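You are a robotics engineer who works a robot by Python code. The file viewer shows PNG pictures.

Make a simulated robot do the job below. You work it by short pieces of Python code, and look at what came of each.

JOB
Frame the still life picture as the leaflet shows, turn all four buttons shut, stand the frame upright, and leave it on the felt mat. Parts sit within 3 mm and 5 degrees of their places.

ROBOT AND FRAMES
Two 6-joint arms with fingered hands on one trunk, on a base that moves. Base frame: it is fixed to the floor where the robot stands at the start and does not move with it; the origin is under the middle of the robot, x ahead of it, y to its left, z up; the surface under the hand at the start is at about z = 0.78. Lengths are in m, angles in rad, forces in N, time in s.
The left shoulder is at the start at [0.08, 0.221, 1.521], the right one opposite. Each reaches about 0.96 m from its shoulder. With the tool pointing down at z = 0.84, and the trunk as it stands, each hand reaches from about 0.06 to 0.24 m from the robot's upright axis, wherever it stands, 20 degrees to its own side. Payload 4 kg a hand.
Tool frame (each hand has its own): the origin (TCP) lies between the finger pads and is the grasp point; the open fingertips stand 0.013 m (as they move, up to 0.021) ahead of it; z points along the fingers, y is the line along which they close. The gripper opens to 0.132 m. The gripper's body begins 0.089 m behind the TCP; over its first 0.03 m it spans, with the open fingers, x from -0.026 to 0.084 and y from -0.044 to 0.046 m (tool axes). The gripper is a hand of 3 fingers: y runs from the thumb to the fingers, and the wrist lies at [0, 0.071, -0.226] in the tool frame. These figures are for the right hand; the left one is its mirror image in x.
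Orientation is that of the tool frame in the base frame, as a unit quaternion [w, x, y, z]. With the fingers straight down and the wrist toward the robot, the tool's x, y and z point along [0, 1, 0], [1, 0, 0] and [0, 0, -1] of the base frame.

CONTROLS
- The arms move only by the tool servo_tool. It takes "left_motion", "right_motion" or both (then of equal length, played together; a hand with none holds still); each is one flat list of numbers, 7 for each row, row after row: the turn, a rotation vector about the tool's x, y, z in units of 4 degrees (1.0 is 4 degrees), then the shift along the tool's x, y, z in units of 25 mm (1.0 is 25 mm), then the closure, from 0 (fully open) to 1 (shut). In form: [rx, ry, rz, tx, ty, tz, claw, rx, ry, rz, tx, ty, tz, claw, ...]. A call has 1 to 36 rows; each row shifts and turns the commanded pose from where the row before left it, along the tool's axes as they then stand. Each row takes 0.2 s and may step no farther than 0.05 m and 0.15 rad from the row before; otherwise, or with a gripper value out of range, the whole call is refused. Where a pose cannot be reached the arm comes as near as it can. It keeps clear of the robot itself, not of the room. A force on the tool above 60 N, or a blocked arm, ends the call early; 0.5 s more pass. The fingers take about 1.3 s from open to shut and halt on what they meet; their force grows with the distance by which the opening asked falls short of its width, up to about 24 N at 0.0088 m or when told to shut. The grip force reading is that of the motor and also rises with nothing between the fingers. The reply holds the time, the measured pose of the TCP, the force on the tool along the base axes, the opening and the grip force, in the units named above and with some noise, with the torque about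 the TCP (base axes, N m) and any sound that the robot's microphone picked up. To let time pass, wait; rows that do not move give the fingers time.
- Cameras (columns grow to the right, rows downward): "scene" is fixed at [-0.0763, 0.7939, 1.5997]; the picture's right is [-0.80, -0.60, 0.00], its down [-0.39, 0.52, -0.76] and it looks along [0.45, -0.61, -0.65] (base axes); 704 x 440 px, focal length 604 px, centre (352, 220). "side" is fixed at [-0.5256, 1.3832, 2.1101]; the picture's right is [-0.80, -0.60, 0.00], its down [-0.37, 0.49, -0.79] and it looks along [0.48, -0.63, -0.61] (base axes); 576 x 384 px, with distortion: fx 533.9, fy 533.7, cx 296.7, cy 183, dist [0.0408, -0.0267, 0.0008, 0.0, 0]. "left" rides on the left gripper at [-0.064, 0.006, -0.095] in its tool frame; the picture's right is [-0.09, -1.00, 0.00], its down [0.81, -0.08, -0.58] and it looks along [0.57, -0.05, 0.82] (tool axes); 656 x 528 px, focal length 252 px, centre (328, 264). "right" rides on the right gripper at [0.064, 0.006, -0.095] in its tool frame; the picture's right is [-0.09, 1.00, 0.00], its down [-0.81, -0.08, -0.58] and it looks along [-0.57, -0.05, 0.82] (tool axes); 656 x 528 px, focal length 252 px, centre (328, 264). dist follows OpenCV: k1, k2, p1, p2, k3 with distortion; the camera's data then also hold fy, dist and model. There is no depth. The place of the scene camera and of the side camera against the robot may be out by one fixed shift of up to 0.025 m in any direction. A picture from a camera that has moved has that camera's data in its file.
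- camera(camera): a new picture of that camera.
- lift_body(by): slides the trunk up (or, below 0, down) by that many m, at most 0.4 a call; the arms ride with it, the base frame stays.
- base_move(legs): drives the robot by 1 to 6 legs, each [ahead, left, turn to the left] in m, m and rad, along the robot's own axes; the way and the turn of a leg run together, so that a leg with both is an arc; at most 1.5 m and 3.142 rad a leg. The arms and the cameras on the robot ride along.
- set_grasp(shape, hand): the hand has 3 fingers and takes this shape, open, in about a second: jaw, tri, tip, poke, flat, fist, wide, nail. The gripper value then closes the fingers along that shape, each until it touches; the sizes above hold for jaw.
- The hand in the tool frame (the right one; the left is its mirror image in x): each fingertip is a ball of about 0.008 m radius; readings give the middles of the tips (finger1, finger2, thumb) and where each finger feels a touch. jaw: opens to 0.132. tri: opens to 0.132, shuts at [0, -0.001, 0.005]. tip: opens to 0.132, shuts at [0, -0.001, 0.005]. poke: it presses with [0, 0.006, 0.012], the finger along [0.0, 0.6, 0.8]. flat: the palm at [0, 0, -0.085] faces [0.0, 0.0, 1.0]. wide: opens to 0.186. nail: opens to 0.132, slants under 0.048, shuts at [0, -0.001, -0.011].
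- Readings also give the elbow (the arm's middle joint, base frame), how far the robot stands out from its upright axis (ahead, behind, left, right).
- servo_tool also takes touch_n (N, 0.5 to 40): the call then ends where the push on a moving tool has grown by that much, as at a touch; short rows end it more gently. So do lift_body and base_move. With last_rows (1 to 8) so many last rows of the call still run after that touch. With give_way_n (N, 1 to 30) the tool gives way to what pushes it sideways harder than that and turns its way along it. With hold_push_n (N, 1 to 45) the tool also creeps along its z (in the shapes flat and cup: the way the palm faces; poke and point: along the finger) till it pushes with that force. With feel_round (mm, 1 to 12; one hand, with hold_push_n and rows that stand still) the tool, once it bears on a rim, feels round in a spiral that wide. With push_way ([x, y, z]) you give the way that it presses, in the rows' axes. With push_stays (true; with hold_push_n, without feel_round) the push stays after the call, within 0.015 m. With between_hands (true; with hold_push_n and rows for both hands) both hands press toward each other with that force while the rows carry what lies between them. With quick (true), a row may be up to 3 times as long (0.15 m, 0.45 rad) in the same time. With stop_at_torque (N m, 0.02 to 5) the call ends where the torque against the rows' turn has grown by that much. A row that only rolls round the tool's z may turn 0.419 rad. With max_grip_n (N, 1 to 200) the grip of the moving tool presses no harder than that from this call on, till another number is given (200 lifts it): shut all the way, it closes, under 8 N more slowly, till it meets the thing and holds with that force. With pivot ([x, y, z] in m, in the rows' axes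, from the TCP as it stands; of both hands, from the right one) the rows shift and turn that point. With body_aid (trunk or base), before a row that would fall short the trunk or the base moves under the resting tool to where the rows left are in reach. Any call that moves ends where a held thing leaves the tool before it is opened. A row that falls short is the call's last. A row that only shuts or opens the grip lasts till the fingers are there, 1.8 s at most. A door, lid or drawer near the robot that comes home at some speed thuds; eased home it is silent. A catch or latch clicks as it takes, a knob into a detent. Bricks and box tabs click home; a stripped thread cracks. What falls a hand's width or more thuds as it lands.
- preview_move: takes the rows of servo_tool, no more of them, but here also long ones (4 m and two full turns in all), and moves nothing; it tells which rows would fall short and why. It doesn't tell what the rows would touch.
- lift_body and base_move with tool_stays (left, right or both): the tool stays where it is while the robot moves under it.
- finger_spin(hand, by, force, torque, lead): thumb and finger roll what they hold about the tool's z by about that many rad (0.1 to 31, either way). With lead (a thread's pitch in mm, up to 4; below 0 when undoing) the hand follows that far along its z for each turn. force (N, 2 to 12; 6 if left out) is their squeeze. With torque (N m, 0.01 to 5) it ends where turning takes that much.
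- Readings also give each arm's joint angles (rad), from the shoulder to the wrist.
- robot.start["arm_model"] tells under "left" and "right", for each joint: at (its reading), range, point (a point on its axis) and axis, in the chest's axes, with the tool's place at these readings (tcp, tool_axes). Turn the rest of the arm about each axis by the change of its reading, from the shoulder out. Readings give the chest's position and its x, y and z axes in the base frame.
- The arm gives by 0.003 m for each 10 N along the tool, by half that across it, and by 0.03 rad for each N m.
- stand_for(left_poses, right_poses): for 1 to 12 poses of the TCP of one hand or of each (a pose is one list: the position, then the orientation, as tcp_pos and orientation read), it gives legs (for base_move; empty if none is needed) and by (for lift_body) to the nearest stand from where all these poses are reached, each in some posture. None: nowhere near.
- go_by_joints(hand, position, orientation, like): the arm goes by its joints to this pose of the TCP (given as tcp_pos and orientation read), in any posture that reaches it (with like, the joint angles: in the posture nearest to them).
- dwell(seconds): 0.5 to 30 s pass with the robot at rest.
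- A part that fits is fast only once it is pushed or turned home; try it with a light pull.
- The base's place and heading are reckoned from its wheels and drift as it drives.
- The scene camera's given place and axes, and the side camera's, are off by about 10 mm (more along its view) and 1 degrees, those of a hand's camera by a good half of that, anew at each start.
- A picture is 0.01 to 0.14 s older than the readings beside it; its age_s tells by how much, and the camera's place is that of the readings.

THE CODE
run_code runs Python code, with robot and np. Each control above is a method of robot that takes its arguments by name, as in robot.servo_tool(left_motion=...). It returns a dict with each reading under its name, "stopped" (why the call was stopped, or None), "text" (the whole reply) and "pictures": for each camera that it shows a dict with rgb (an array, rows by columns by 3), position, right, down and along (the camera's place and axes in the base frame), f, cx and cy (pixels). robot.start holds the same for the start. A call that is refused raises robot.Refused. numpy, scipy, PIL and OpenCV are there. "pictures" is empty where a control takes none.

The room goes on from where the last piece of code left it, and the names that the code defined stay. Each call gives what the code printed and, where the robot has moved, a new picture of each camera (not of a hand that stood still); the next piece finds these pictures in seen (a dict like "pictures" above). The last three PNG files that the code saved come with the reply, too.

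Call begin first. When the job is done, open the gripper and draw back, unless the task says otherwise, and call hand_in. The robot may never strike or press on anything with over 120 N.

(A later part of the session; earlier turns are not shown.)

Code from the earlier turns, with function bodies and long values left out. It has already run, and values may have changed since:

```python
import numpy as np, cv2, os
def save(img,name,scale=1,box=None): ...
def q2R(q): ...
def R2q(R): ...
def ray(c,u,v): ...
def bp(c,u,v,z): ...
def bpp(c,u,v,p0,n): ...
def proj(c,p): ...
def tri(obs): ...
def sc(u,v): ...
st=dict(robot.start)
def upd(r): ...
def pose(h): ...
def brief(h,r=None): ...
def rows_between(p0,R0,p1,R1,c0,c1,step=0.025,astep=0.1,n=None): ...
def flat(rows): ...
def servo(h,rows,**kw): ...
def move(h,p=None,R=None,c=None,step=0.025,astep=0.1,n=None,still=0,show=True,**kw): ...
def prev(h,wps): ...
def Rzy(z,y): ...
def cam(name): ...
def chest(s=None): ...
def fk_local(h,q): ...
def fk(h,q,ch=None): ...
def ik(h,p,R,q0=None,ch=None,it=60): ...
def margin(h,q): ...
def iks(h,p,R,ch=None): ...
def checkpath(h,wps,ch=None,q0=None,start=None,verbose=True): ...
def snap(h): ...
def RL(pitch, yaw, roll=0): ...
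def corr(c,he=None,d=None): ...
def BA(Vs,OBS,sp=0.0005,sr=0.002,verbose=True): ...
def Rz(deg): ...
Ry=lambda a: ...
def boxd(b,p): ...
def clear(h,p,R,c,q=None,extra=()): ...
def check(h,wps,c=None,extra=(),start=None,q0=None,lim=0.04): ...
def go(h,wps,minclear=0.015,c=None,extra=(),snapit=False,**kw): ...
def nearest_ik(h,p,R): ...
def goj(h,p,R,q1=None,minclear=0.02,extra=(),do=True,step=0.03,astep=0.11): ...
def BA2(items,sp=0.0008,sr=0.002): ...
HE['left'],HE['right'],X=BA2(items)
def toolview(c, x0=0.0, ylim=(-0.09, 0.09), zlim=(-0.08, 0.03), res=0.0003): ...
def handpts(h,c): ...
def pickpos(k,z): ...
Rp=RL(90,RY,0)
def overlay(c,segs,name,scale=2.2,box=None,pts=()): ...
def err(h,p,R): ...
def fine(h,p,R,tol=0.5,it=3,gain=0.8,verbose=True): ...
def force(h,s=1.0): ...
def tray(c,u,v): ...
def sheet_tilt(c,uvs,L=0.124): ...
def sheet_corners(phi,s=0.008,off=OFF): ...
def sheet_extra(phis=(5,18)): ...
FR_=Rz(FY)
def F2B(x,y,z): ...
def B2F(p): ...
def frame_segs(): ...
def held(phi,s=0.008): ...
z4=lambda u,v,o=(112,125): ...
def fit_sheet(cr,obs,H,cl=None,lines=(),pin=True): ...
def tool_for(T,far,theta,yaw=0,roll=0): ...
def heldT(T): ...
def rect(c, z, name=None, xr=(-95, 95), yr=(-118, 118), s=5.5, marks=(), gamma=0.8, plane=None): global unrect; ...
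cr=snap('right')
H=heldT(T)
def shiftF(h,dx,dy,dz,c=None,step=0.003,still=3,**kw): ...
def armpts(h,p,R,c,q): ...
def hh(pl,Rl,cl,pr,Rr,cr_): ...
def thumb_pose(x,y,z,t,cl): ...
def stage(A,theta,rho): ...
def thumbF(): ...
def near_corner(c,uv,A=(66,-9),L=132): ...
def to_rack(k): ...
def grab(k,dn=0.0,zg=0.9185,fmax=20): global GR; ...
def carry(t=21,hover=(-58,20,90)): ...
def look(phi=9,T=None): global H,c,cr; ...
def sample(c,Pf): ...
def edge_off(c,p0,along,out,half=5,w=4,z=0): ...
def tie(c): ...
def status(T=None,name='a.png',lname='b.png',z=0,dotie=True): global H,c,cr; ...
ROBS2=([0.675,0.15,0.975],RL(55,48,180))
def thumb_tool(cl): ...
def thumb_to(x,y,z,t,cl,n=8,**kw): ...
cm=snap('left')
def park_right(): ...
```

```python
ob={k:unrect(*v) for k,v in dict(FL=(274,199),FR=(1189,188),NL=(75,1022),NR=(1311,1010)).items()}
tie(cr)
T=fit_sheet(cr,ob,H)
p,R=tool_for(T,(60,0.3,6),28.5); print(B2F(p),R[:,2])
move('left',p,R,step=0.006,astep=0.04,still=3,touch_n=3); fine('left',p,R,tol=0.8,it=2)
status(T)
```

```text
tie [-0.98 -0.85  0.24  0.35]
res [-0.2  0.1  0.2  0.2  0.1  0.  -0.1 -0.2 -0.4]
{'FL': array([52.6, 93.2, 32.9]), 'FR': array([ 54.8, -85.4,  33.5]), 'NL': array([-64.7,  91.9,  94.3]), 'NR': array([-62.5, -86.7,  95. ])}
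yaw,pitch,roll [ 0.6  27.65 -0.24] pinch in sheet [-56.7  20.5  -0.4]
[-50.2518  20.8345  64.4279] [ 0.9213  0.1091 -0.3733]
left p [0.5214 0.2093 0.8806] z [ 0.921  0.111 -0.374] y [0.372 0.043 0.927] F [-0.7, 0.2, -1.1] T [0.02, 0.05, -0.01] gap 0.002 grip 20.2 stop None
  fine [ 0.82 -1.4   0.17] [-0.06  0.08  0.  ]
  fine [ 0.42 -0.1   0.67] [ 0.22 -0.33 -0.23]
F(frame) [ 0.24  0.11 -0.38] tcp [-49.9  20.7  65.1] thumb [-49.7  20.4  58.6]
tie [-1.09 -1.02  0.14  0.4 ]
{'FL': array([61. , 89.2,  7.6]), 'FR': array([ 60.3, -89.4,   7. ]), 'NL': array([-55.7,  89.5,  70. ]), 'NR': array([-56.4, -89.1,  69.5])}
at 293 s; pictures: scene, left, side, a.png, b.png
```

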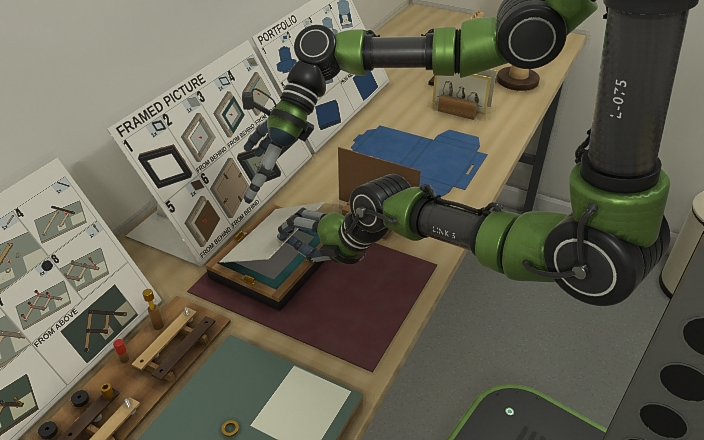

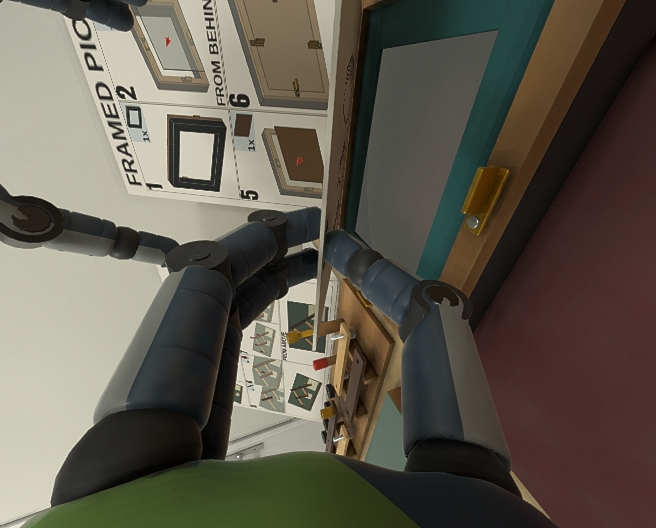

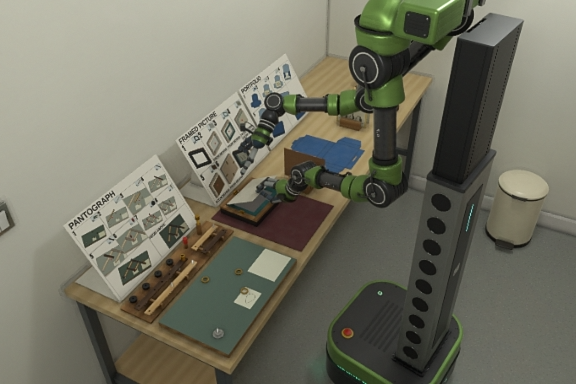

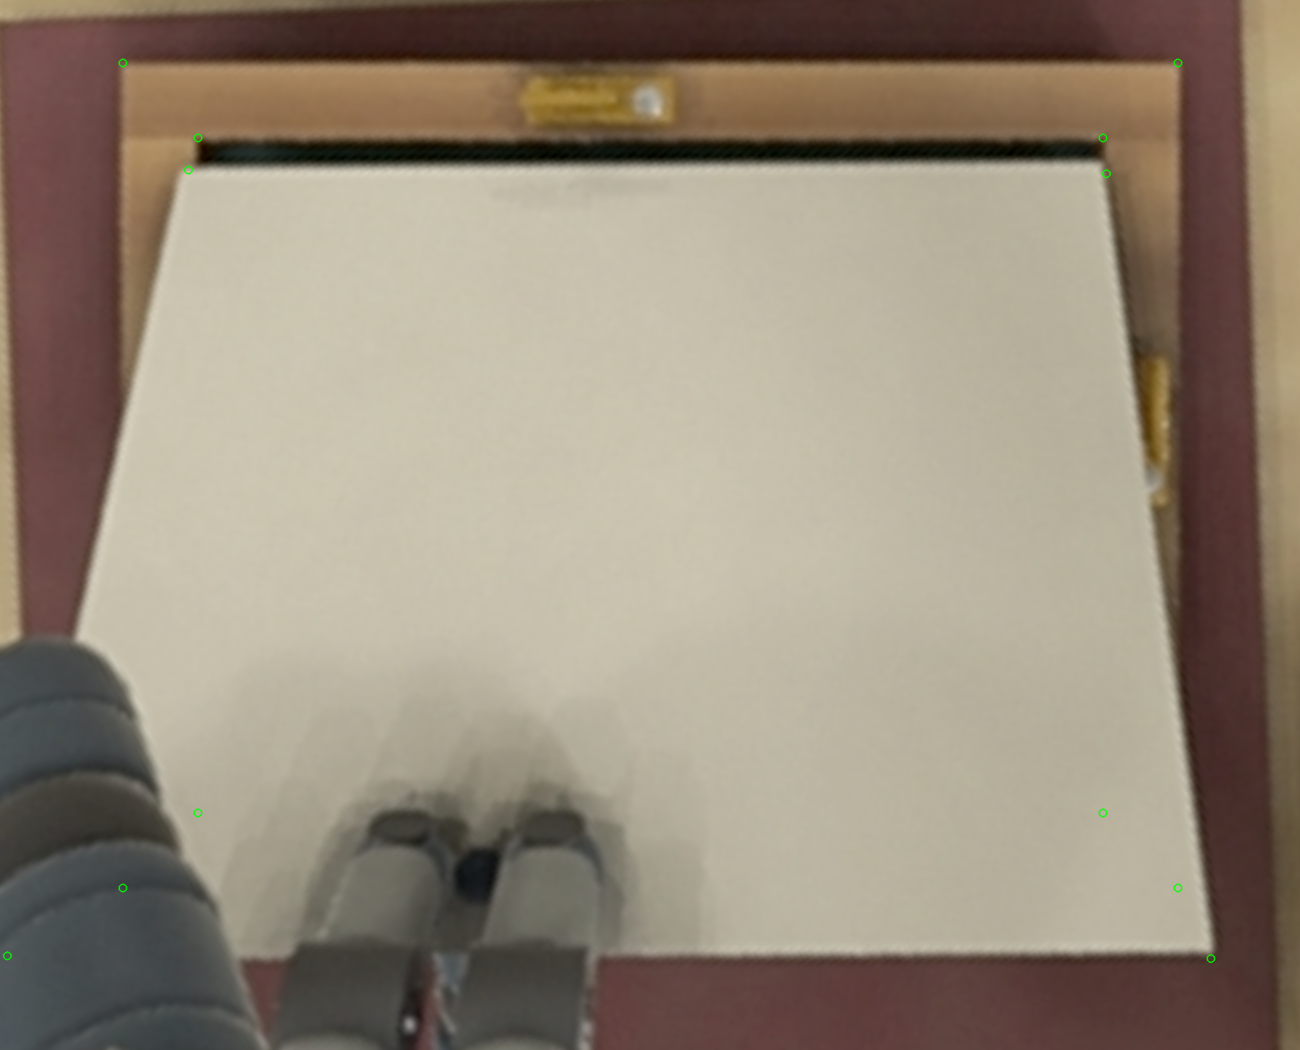

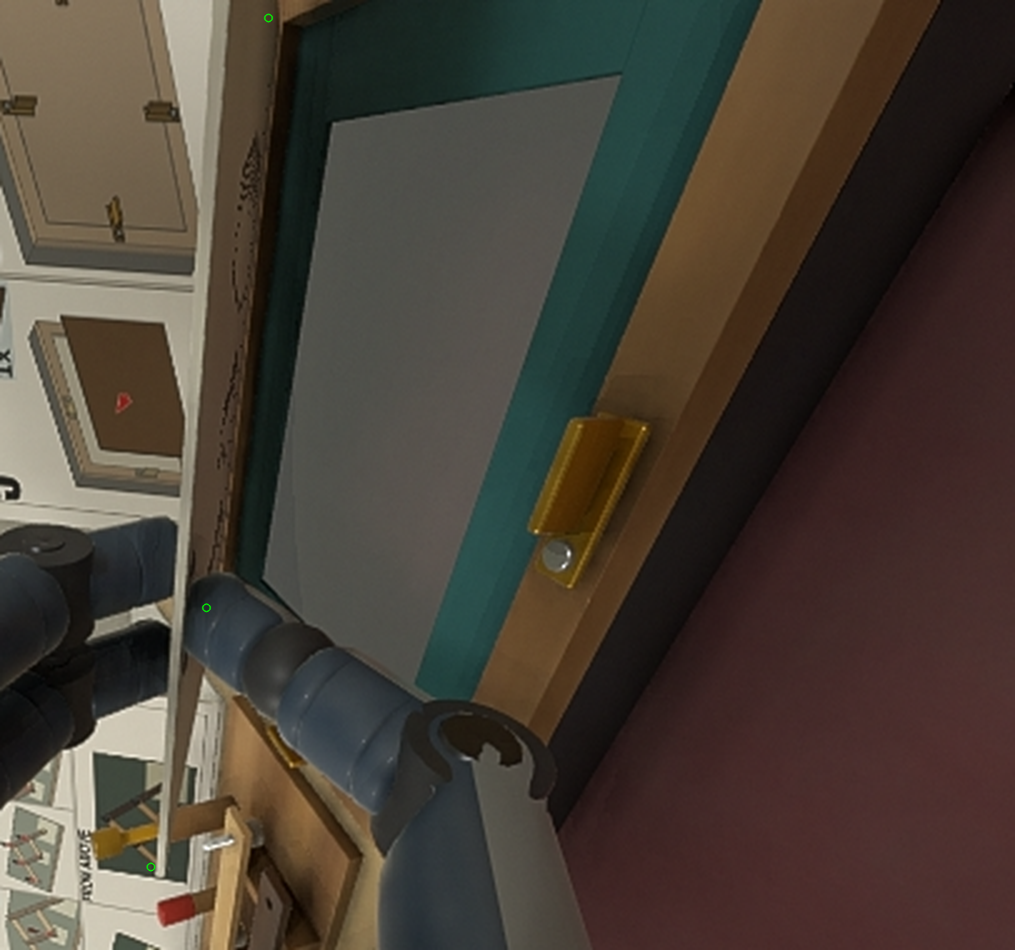

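```python
p,R=pose('left'); p=p+FR_@np.array([-1,0,-11.5])/1000; R=Rz(-0.4)@R
r=move('left',p,R,step=0.003,still=3,touch_n=2); print(err('left',p,R))
status(T)
```

```text
left p [0.5192 0.2113 0.8698] z [ 0.924  0.104 -0.369] y [0.367 0.035 0.93 ] F [0.2, -0.4, 0.6] T [0.04, -0.01, -0.02] gap 0.0026 grip 19.9 stop None
(array([-2.2085,  0.1299, -0.3   ]), array([0.0206, 0.0687, 0.2234]))
F(frame) [ 0.22  0.38 -0.26] tcp [-52.9  21.1  53.3] thumb [-52.8  20.8  46.8]
tie [-1.06 -1.    0.17  0.39]
{'FL': array([58.1, 89.3, -4.3]), 'FR': array([ 56.8, -89.3,  -5. ]), 'NL': array([-58.6,  89.9,  58.3]), 'NR': array([-59.8, -88.7,  57.6])}
at 295 s; pictures: scene, left, side, a.png, b.png
```

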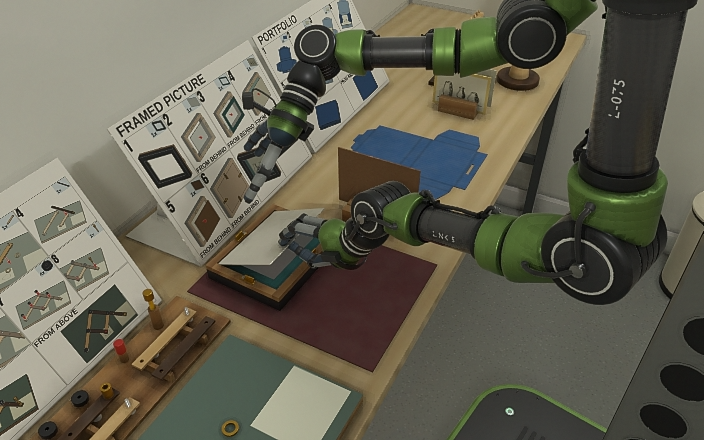

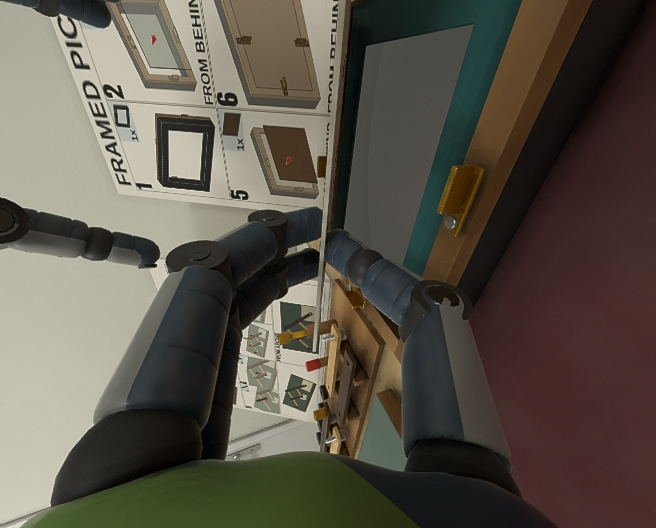

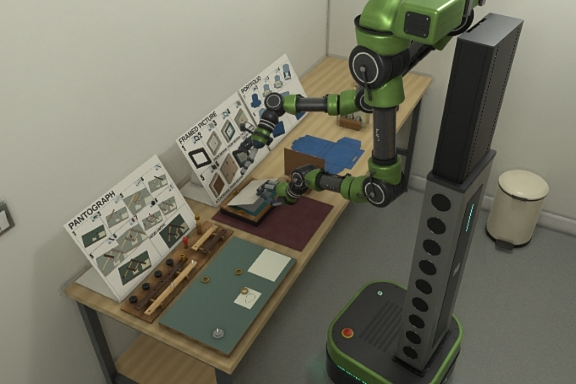

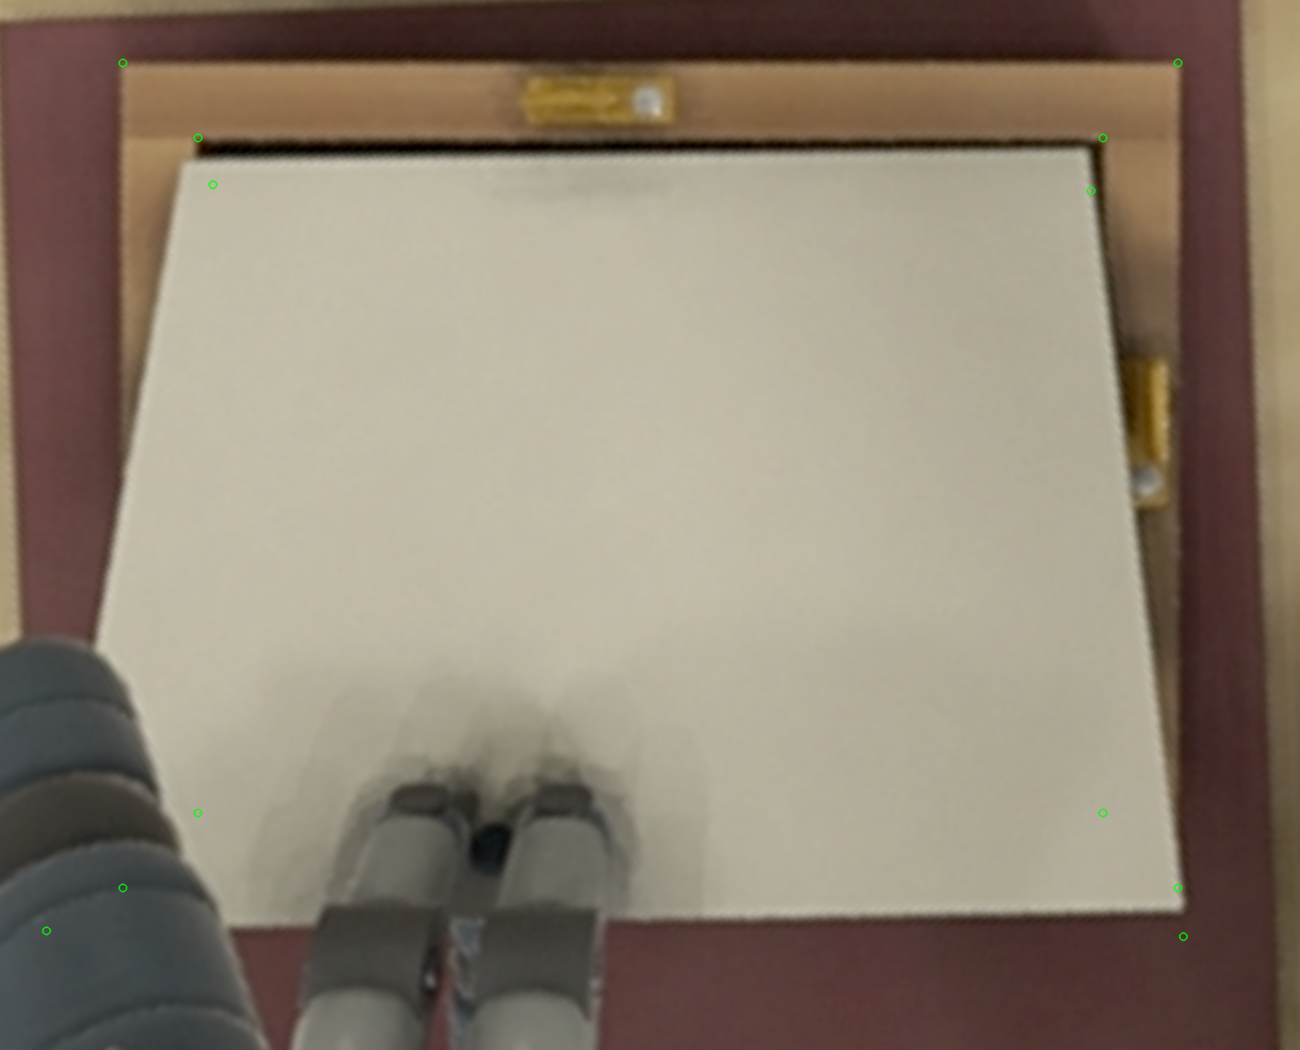

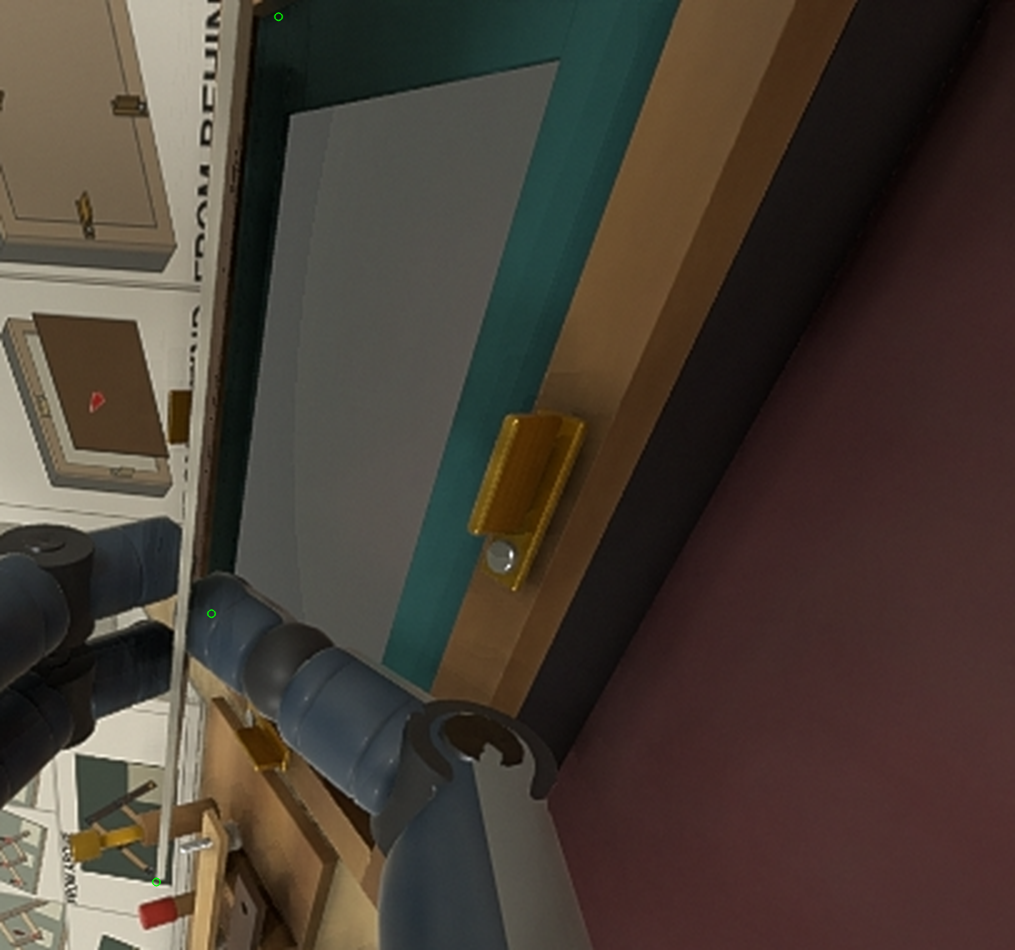

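```python
r=shiftF('left',-1,0,8)
p,R=pose('left'); p=p+FR_@np.array([0,-1.0,0])/1000; R=Rz(-0.7)@R
r=move('left',p,R,n=2,still=3); print(err('left',p,R))
status(T,lname=None)
```

```text
left p [0.5195 0.2097 0.8788] z [ 0.925  0.092 -0.37 ] y [0.368 0.032 0.929] F [0.3, 0.9, -0.4] T [0.01, -0.01, 0.0] gap 0.0026 grip 20.6 stop None
(array([ 0.6701, -0.6085,  0.1   ]), array([-0.0859,  0.0435, -0.0448]))
F(frame) [ 0.18 -0.01 -0.27] tcp [-52.9  19.5  62.4] thumb [-52.8  19.2  55.9]
tie [-1.09 -1.08  0.19  0.36]
{'FL': array([59.2, 85.6,  4.5]), 'FR': array([ 54.9, -92.9,   4.3]), 'NL': array([-57.4,  88.4,  67.2]), 'NR': array([-61.7, -90.2,  67. ])}
at 299 s; pictures: scene, left, side, a.png
```

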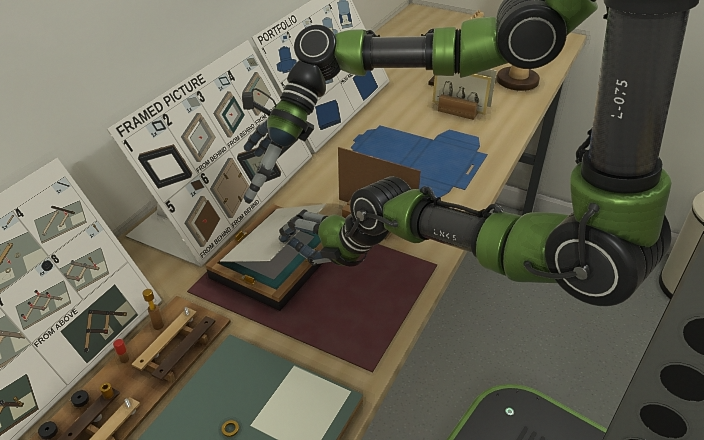

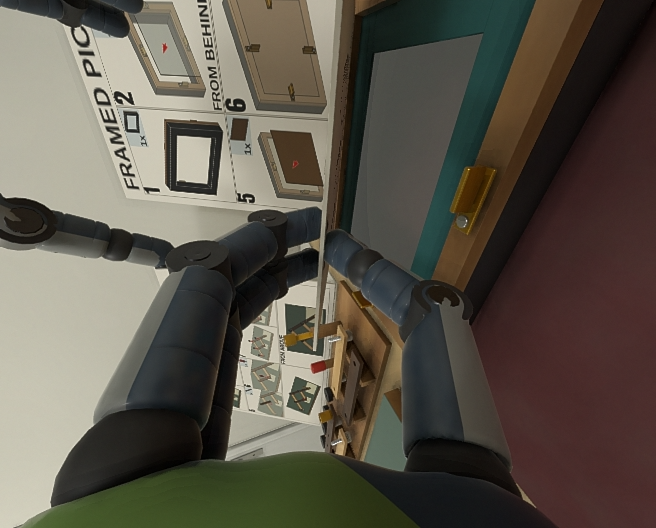

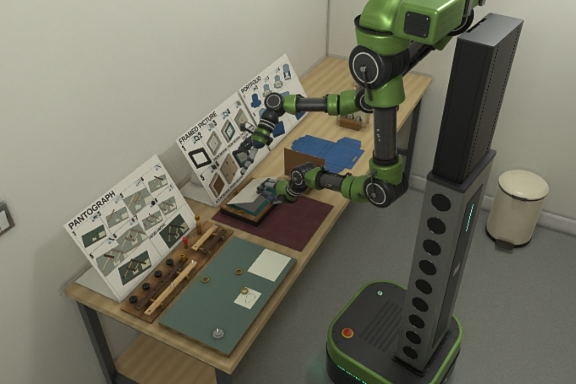

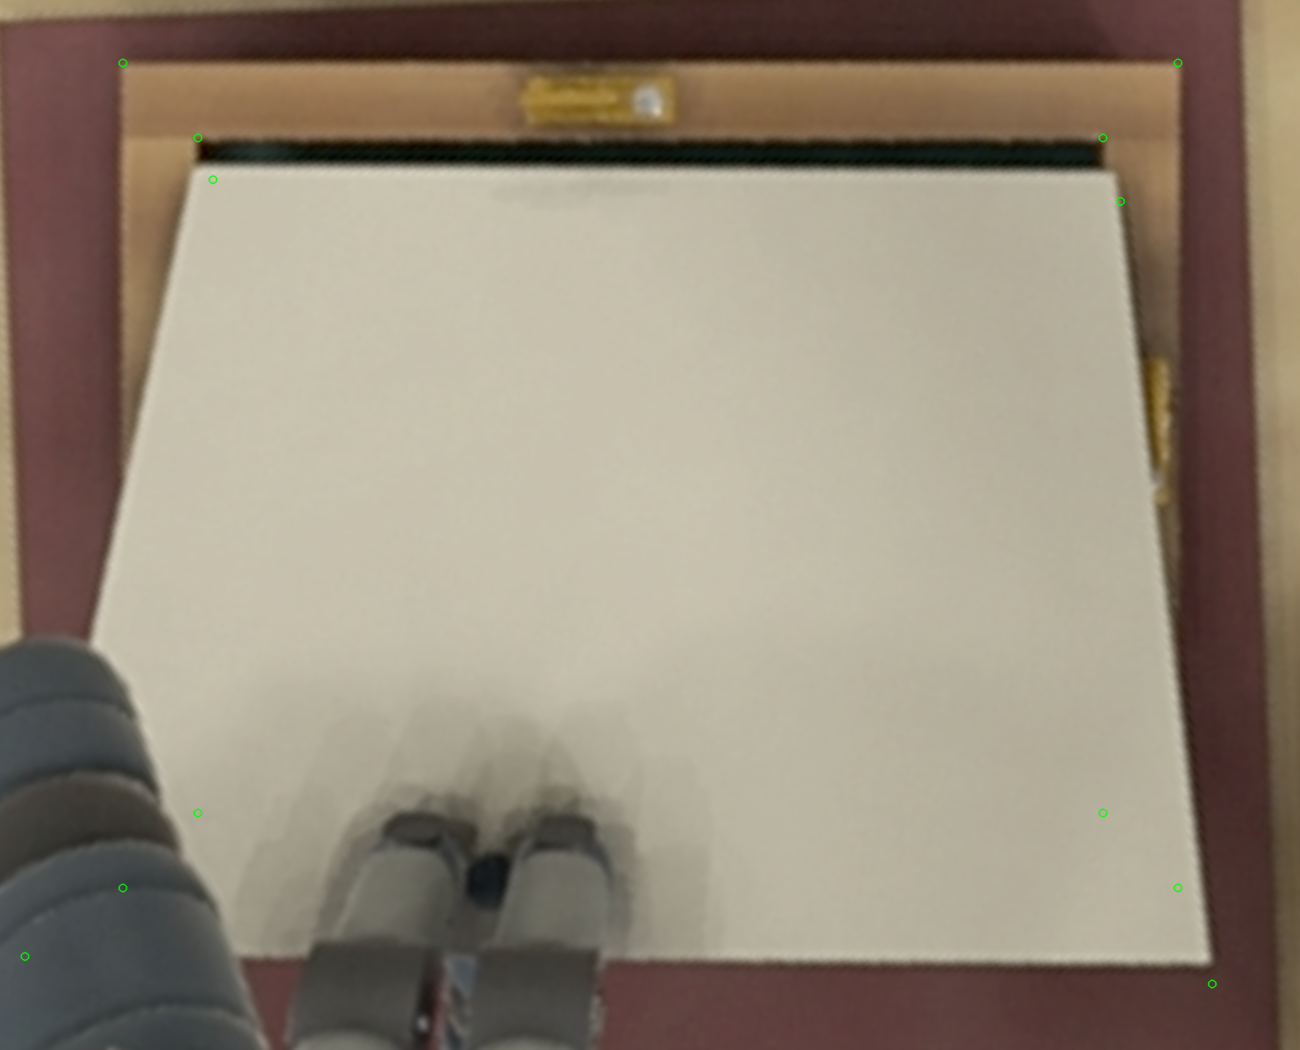

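```python
p,R=pose('left'); p=p+FR_@np.array([-1.5,0.3,-11])/1000; R=Rz(0.4)@R
r=move('left',p,R,step=0.003,still=3); print(err('left',p,R))
status(T)
```

```text
left p [0.518  0.21   0.8658] z [ 0.924  0.098 -0.371] y [0.369 0.034 0.929] F [-0.1, 0.2, -0.1] T [0.01, 0.0, -0.05] gap 0.0026 grip 20.0 stop None
(array([ 0.0263,  0.1973, -2.1   ]), array([0.059 , 0.069 , 0.2314]))
F(frame) [-0.12 -0.24 -0.43] tcp [-54.3  19.9  49.4] thumb [-54.2  19.7  42.9]
tie [-1.09 -1.05  0.16  0.36]
{'FL': array([57.1, 87.3, -8.5]), 'FR': array([ 54.7, -91.3,  -8.7]), 'NL': array([-59.5,  88.8,  54.2]), 'NR': array([-61.9, -89.8,  54. ])}
at 301 s; pictures: scene, left, side, a.png, b.png
```

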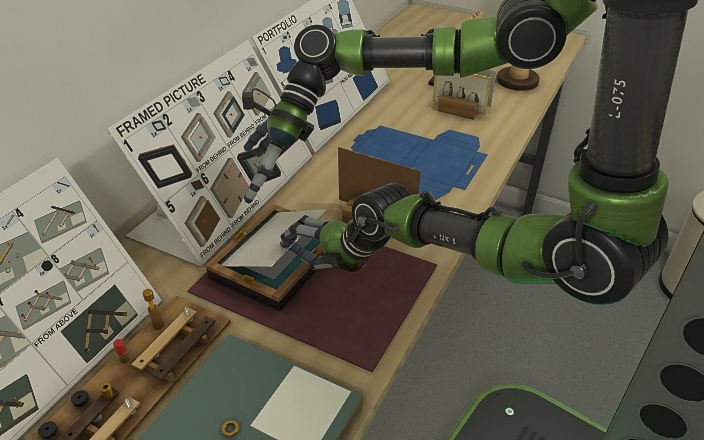

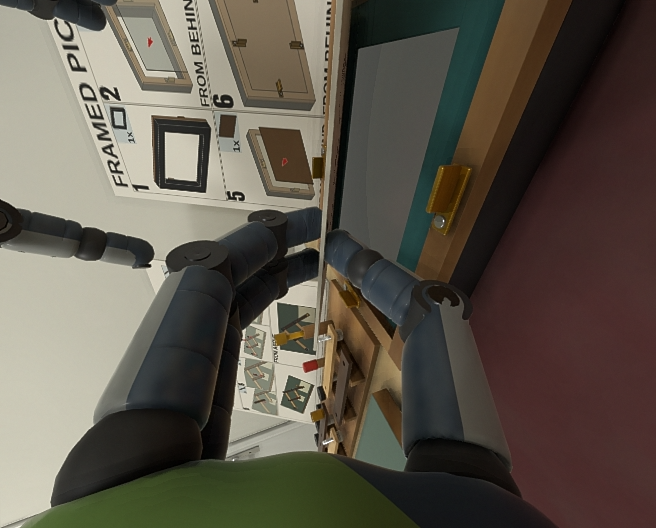

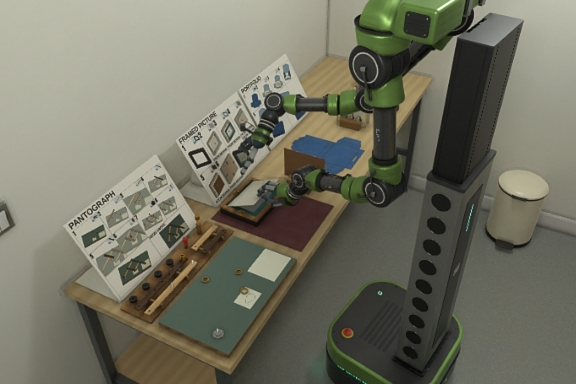

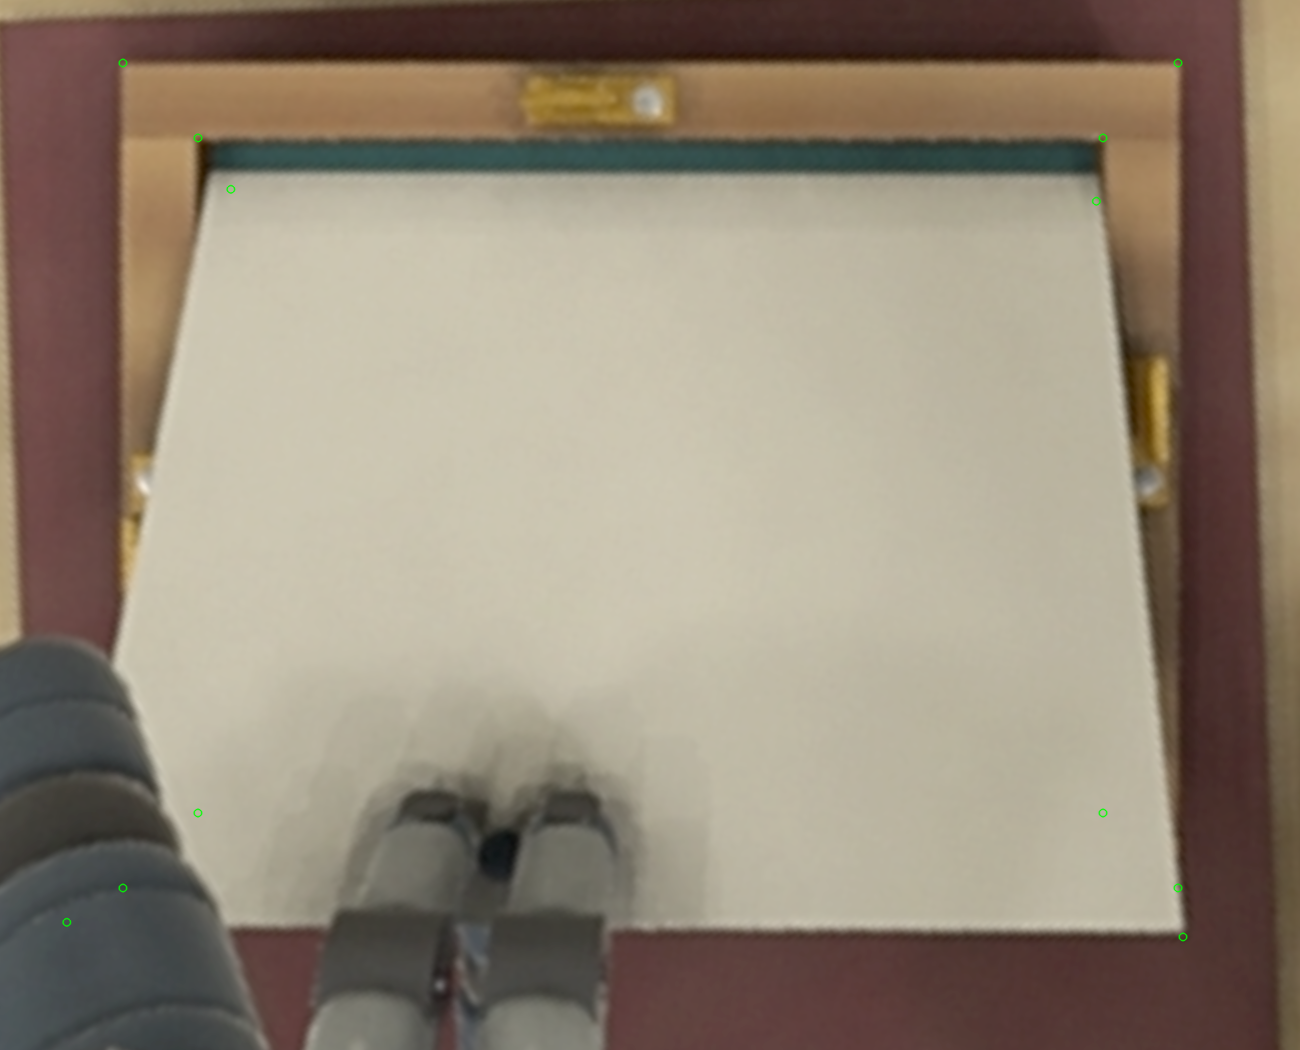

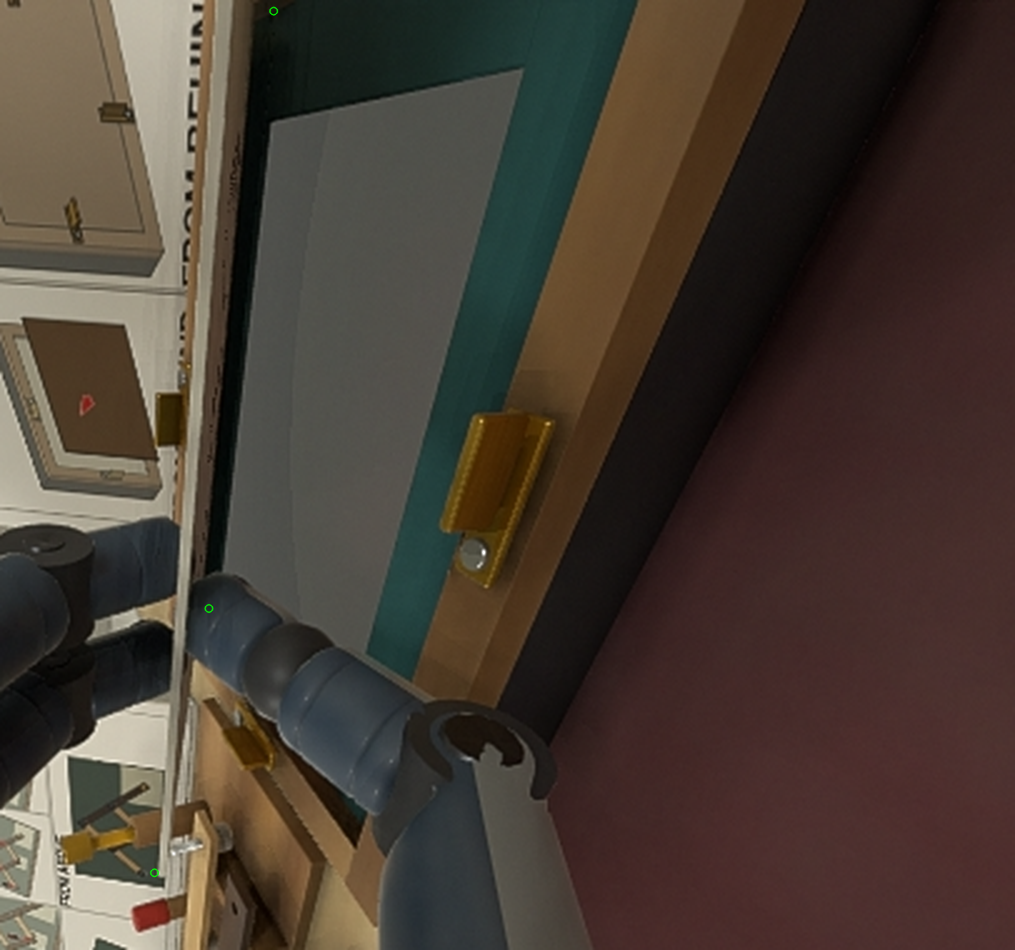

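```python
r=shiftF('left',5.7,0.3,0,step=0.002); print(r['stopped'])
go('right',[ROBS2])
status(None,name='c.png',lname=None)
r=move('left',c=0.9,n=1,still=4); print(st['left_fingertips'])
status(None)
```

```text
None
to [0.675 0.15  0.975] q [-0.38  0.74  0.62  0.92 -1.33  0.67] mg 0.59 err 0.0000 jump 0.10 
right p [0.6757 0.1488 0.9739] z [ 0.384  0.431 -0.817] y [ 0.745 -0.667 -0.001] F [-0.4, 0.1, 0.7] T [-0.01, 0.02, 0.0] gap 0.1317 grip 0.0 stop None
F(frame) [-0.19  0.29 -0.15] tcp [-48.5  19.8  50.1] thumb [-48.4  19.5  43.6]
tie [-1.06 -1.06 -0.05  0.1 ]
left p [0.5239 0.2107 0.8666] z [ 0.924  0.097 -0.37 ] y [0.368 0.035 0.929] F [0.7, -0.3, -0.9] T [0.0, 0.0, -0.03] gap 0.0108 grip 0.0 stop None
[[-0.0115, 0.011, 0.0037], [0.0116, 0.0111, 0.0046], [-0.0005, -0.0121, 0.003]]
F(frame) [-0.21 -0.07 -0.06] tcp [-48.4  19.9  50.1] thumb [-50.1  19.5  37.7]
tie [-0.97 -1.07 -0.04  0.03]
at 308 s; pictures: scene, right, left, side, c.png, a.png, b.png
```

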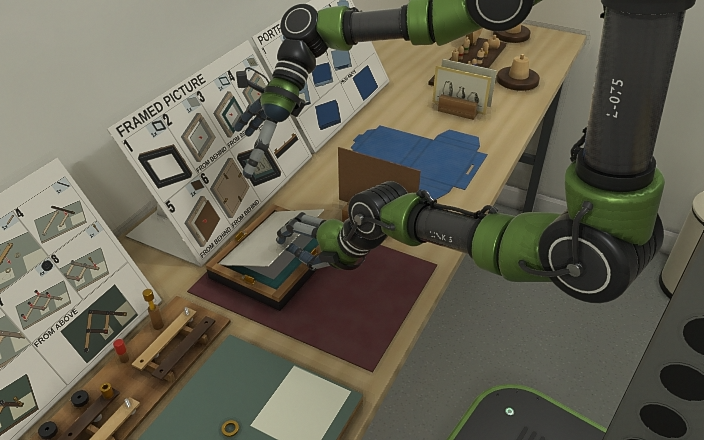

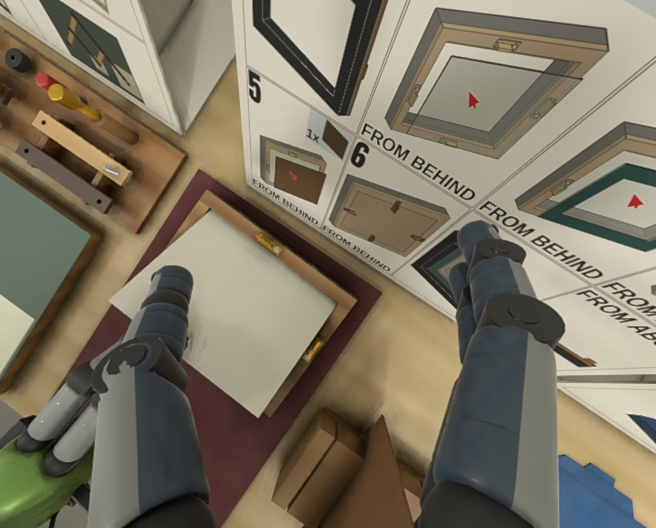

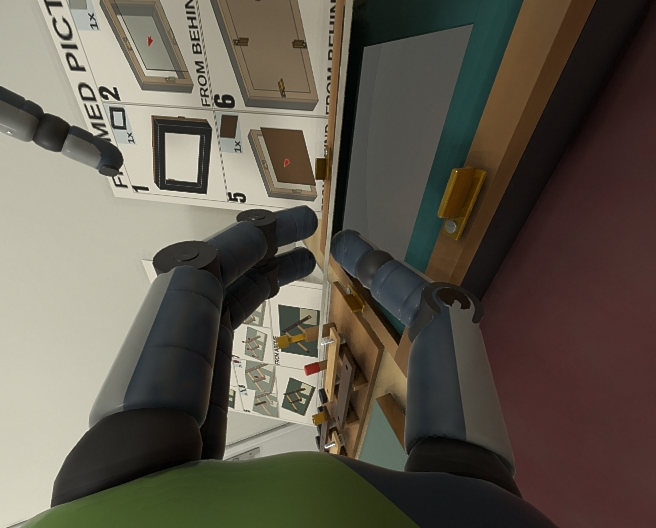

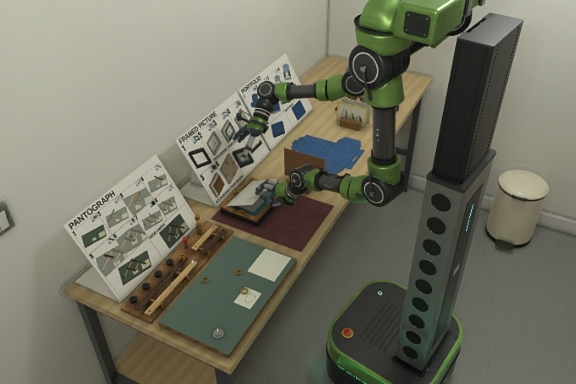

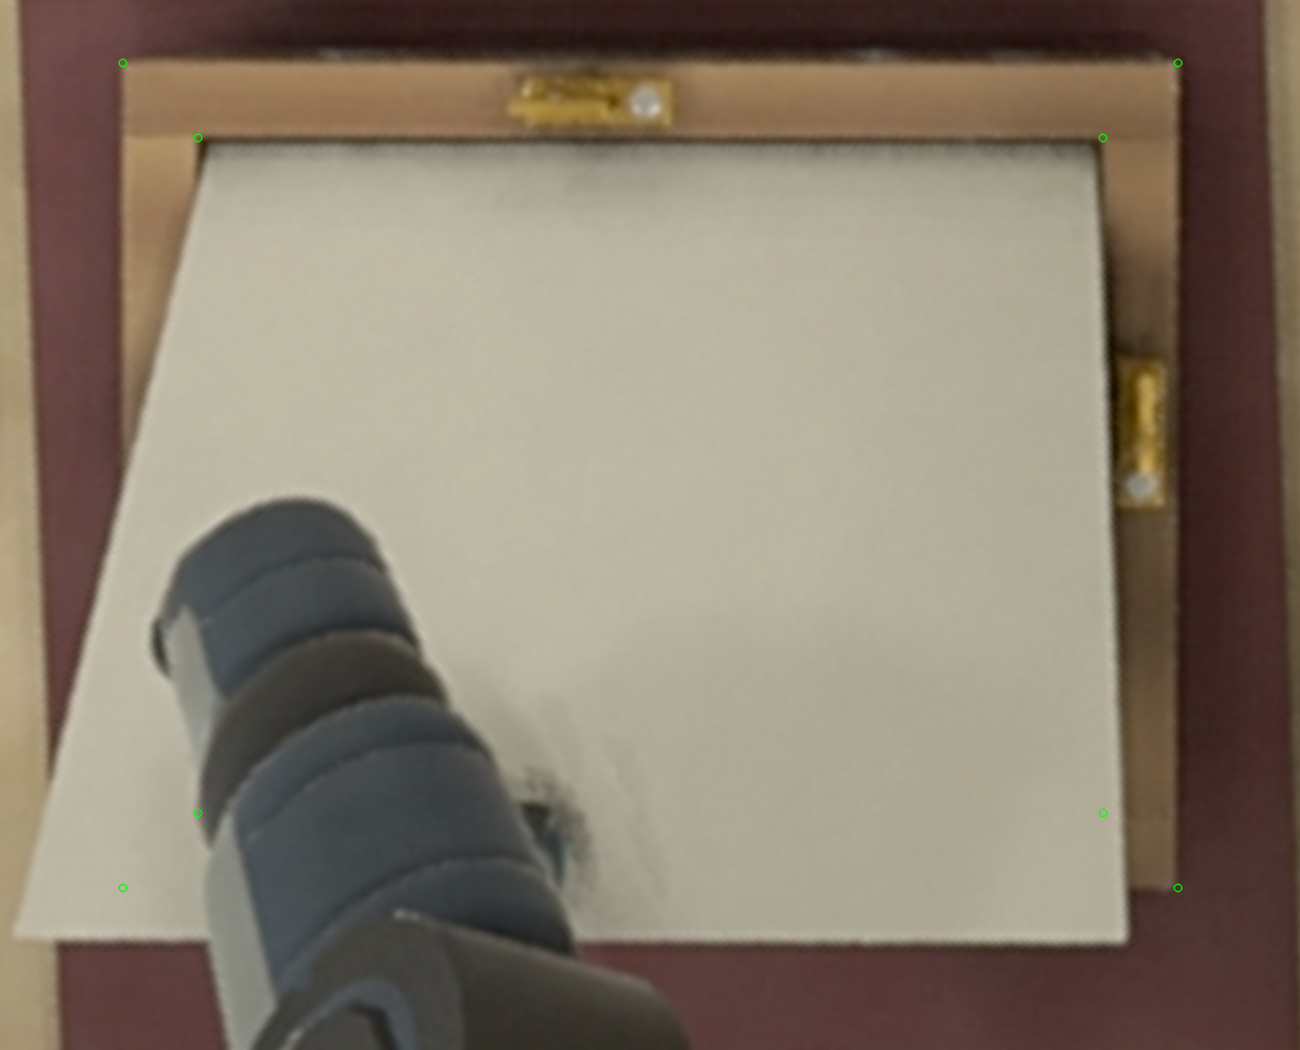

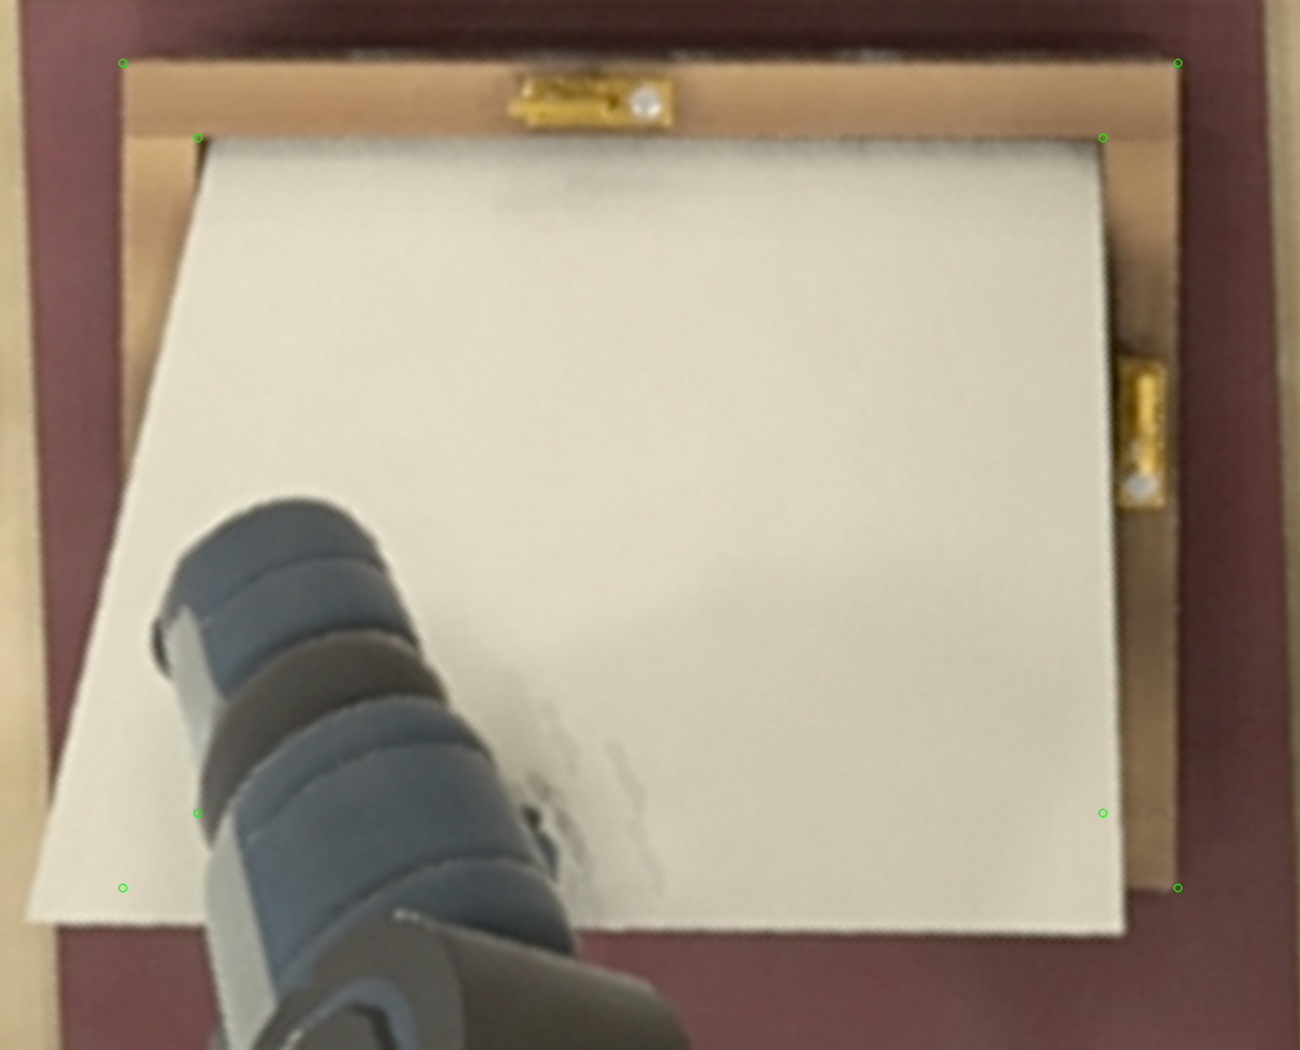

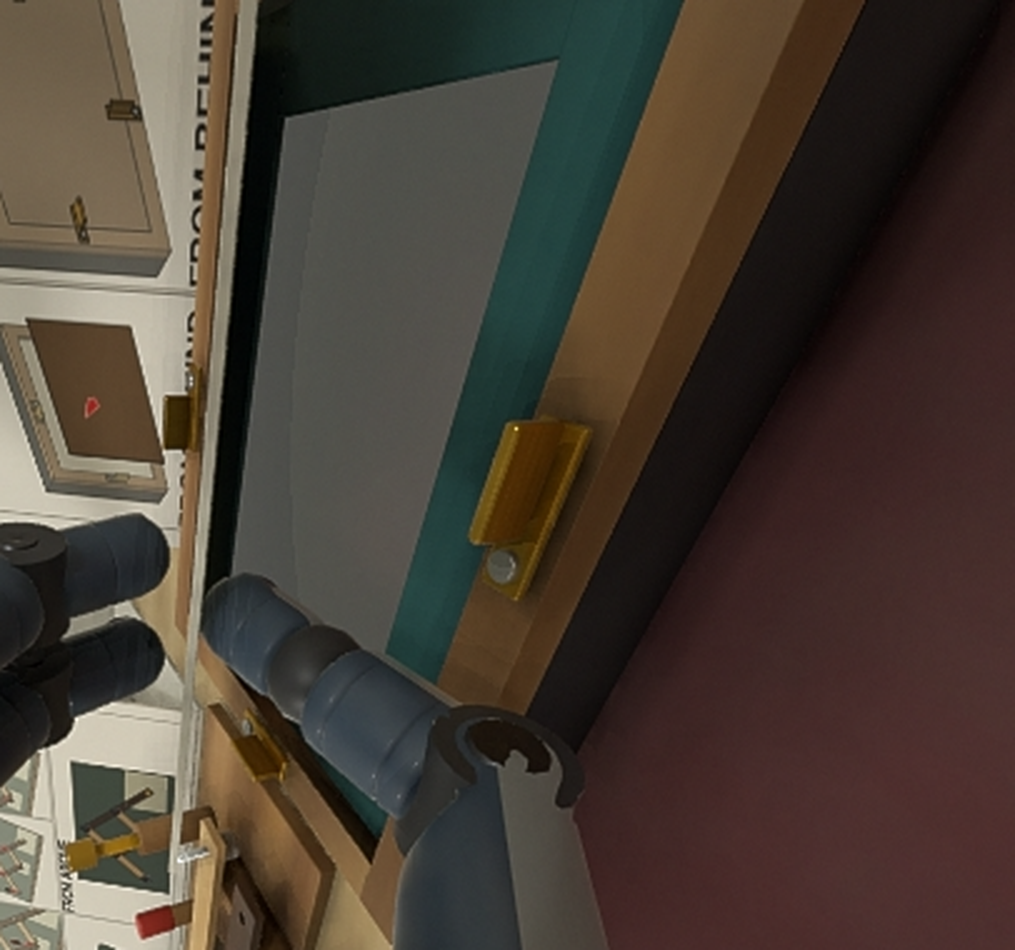

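```python
A=(66.3,-5); tf=thumbF(); print(np.hypot(tf[0]-A[0],tf[2]-A[1]))
x,z=stage(A,20.5,127); thumb_to(x,19.2,z,31,0.84,n=8)
x,z=stage(A,16,130.5); thumb_to(x,19.2,z,43,0.74,n=10)
status(None)
```

```text
124.0358294987384
thumb [-54.3  20.2  33.5] want [-55.2  19.2  31.9] rho 126.6 None
thumb [-60.3  17.2  22.1] want [-61.1  19.2  23.2] rho 129.5 None
F(frame) [-0.03  0.15  0.03] tcp [-45.4  17.   44.4] thumb [-60.2  17.2  22.2]
tie [-0.83 -1.05 -0.05  0.15]
at 314 s; pictures: scene, left, side, a.png, b.png
```

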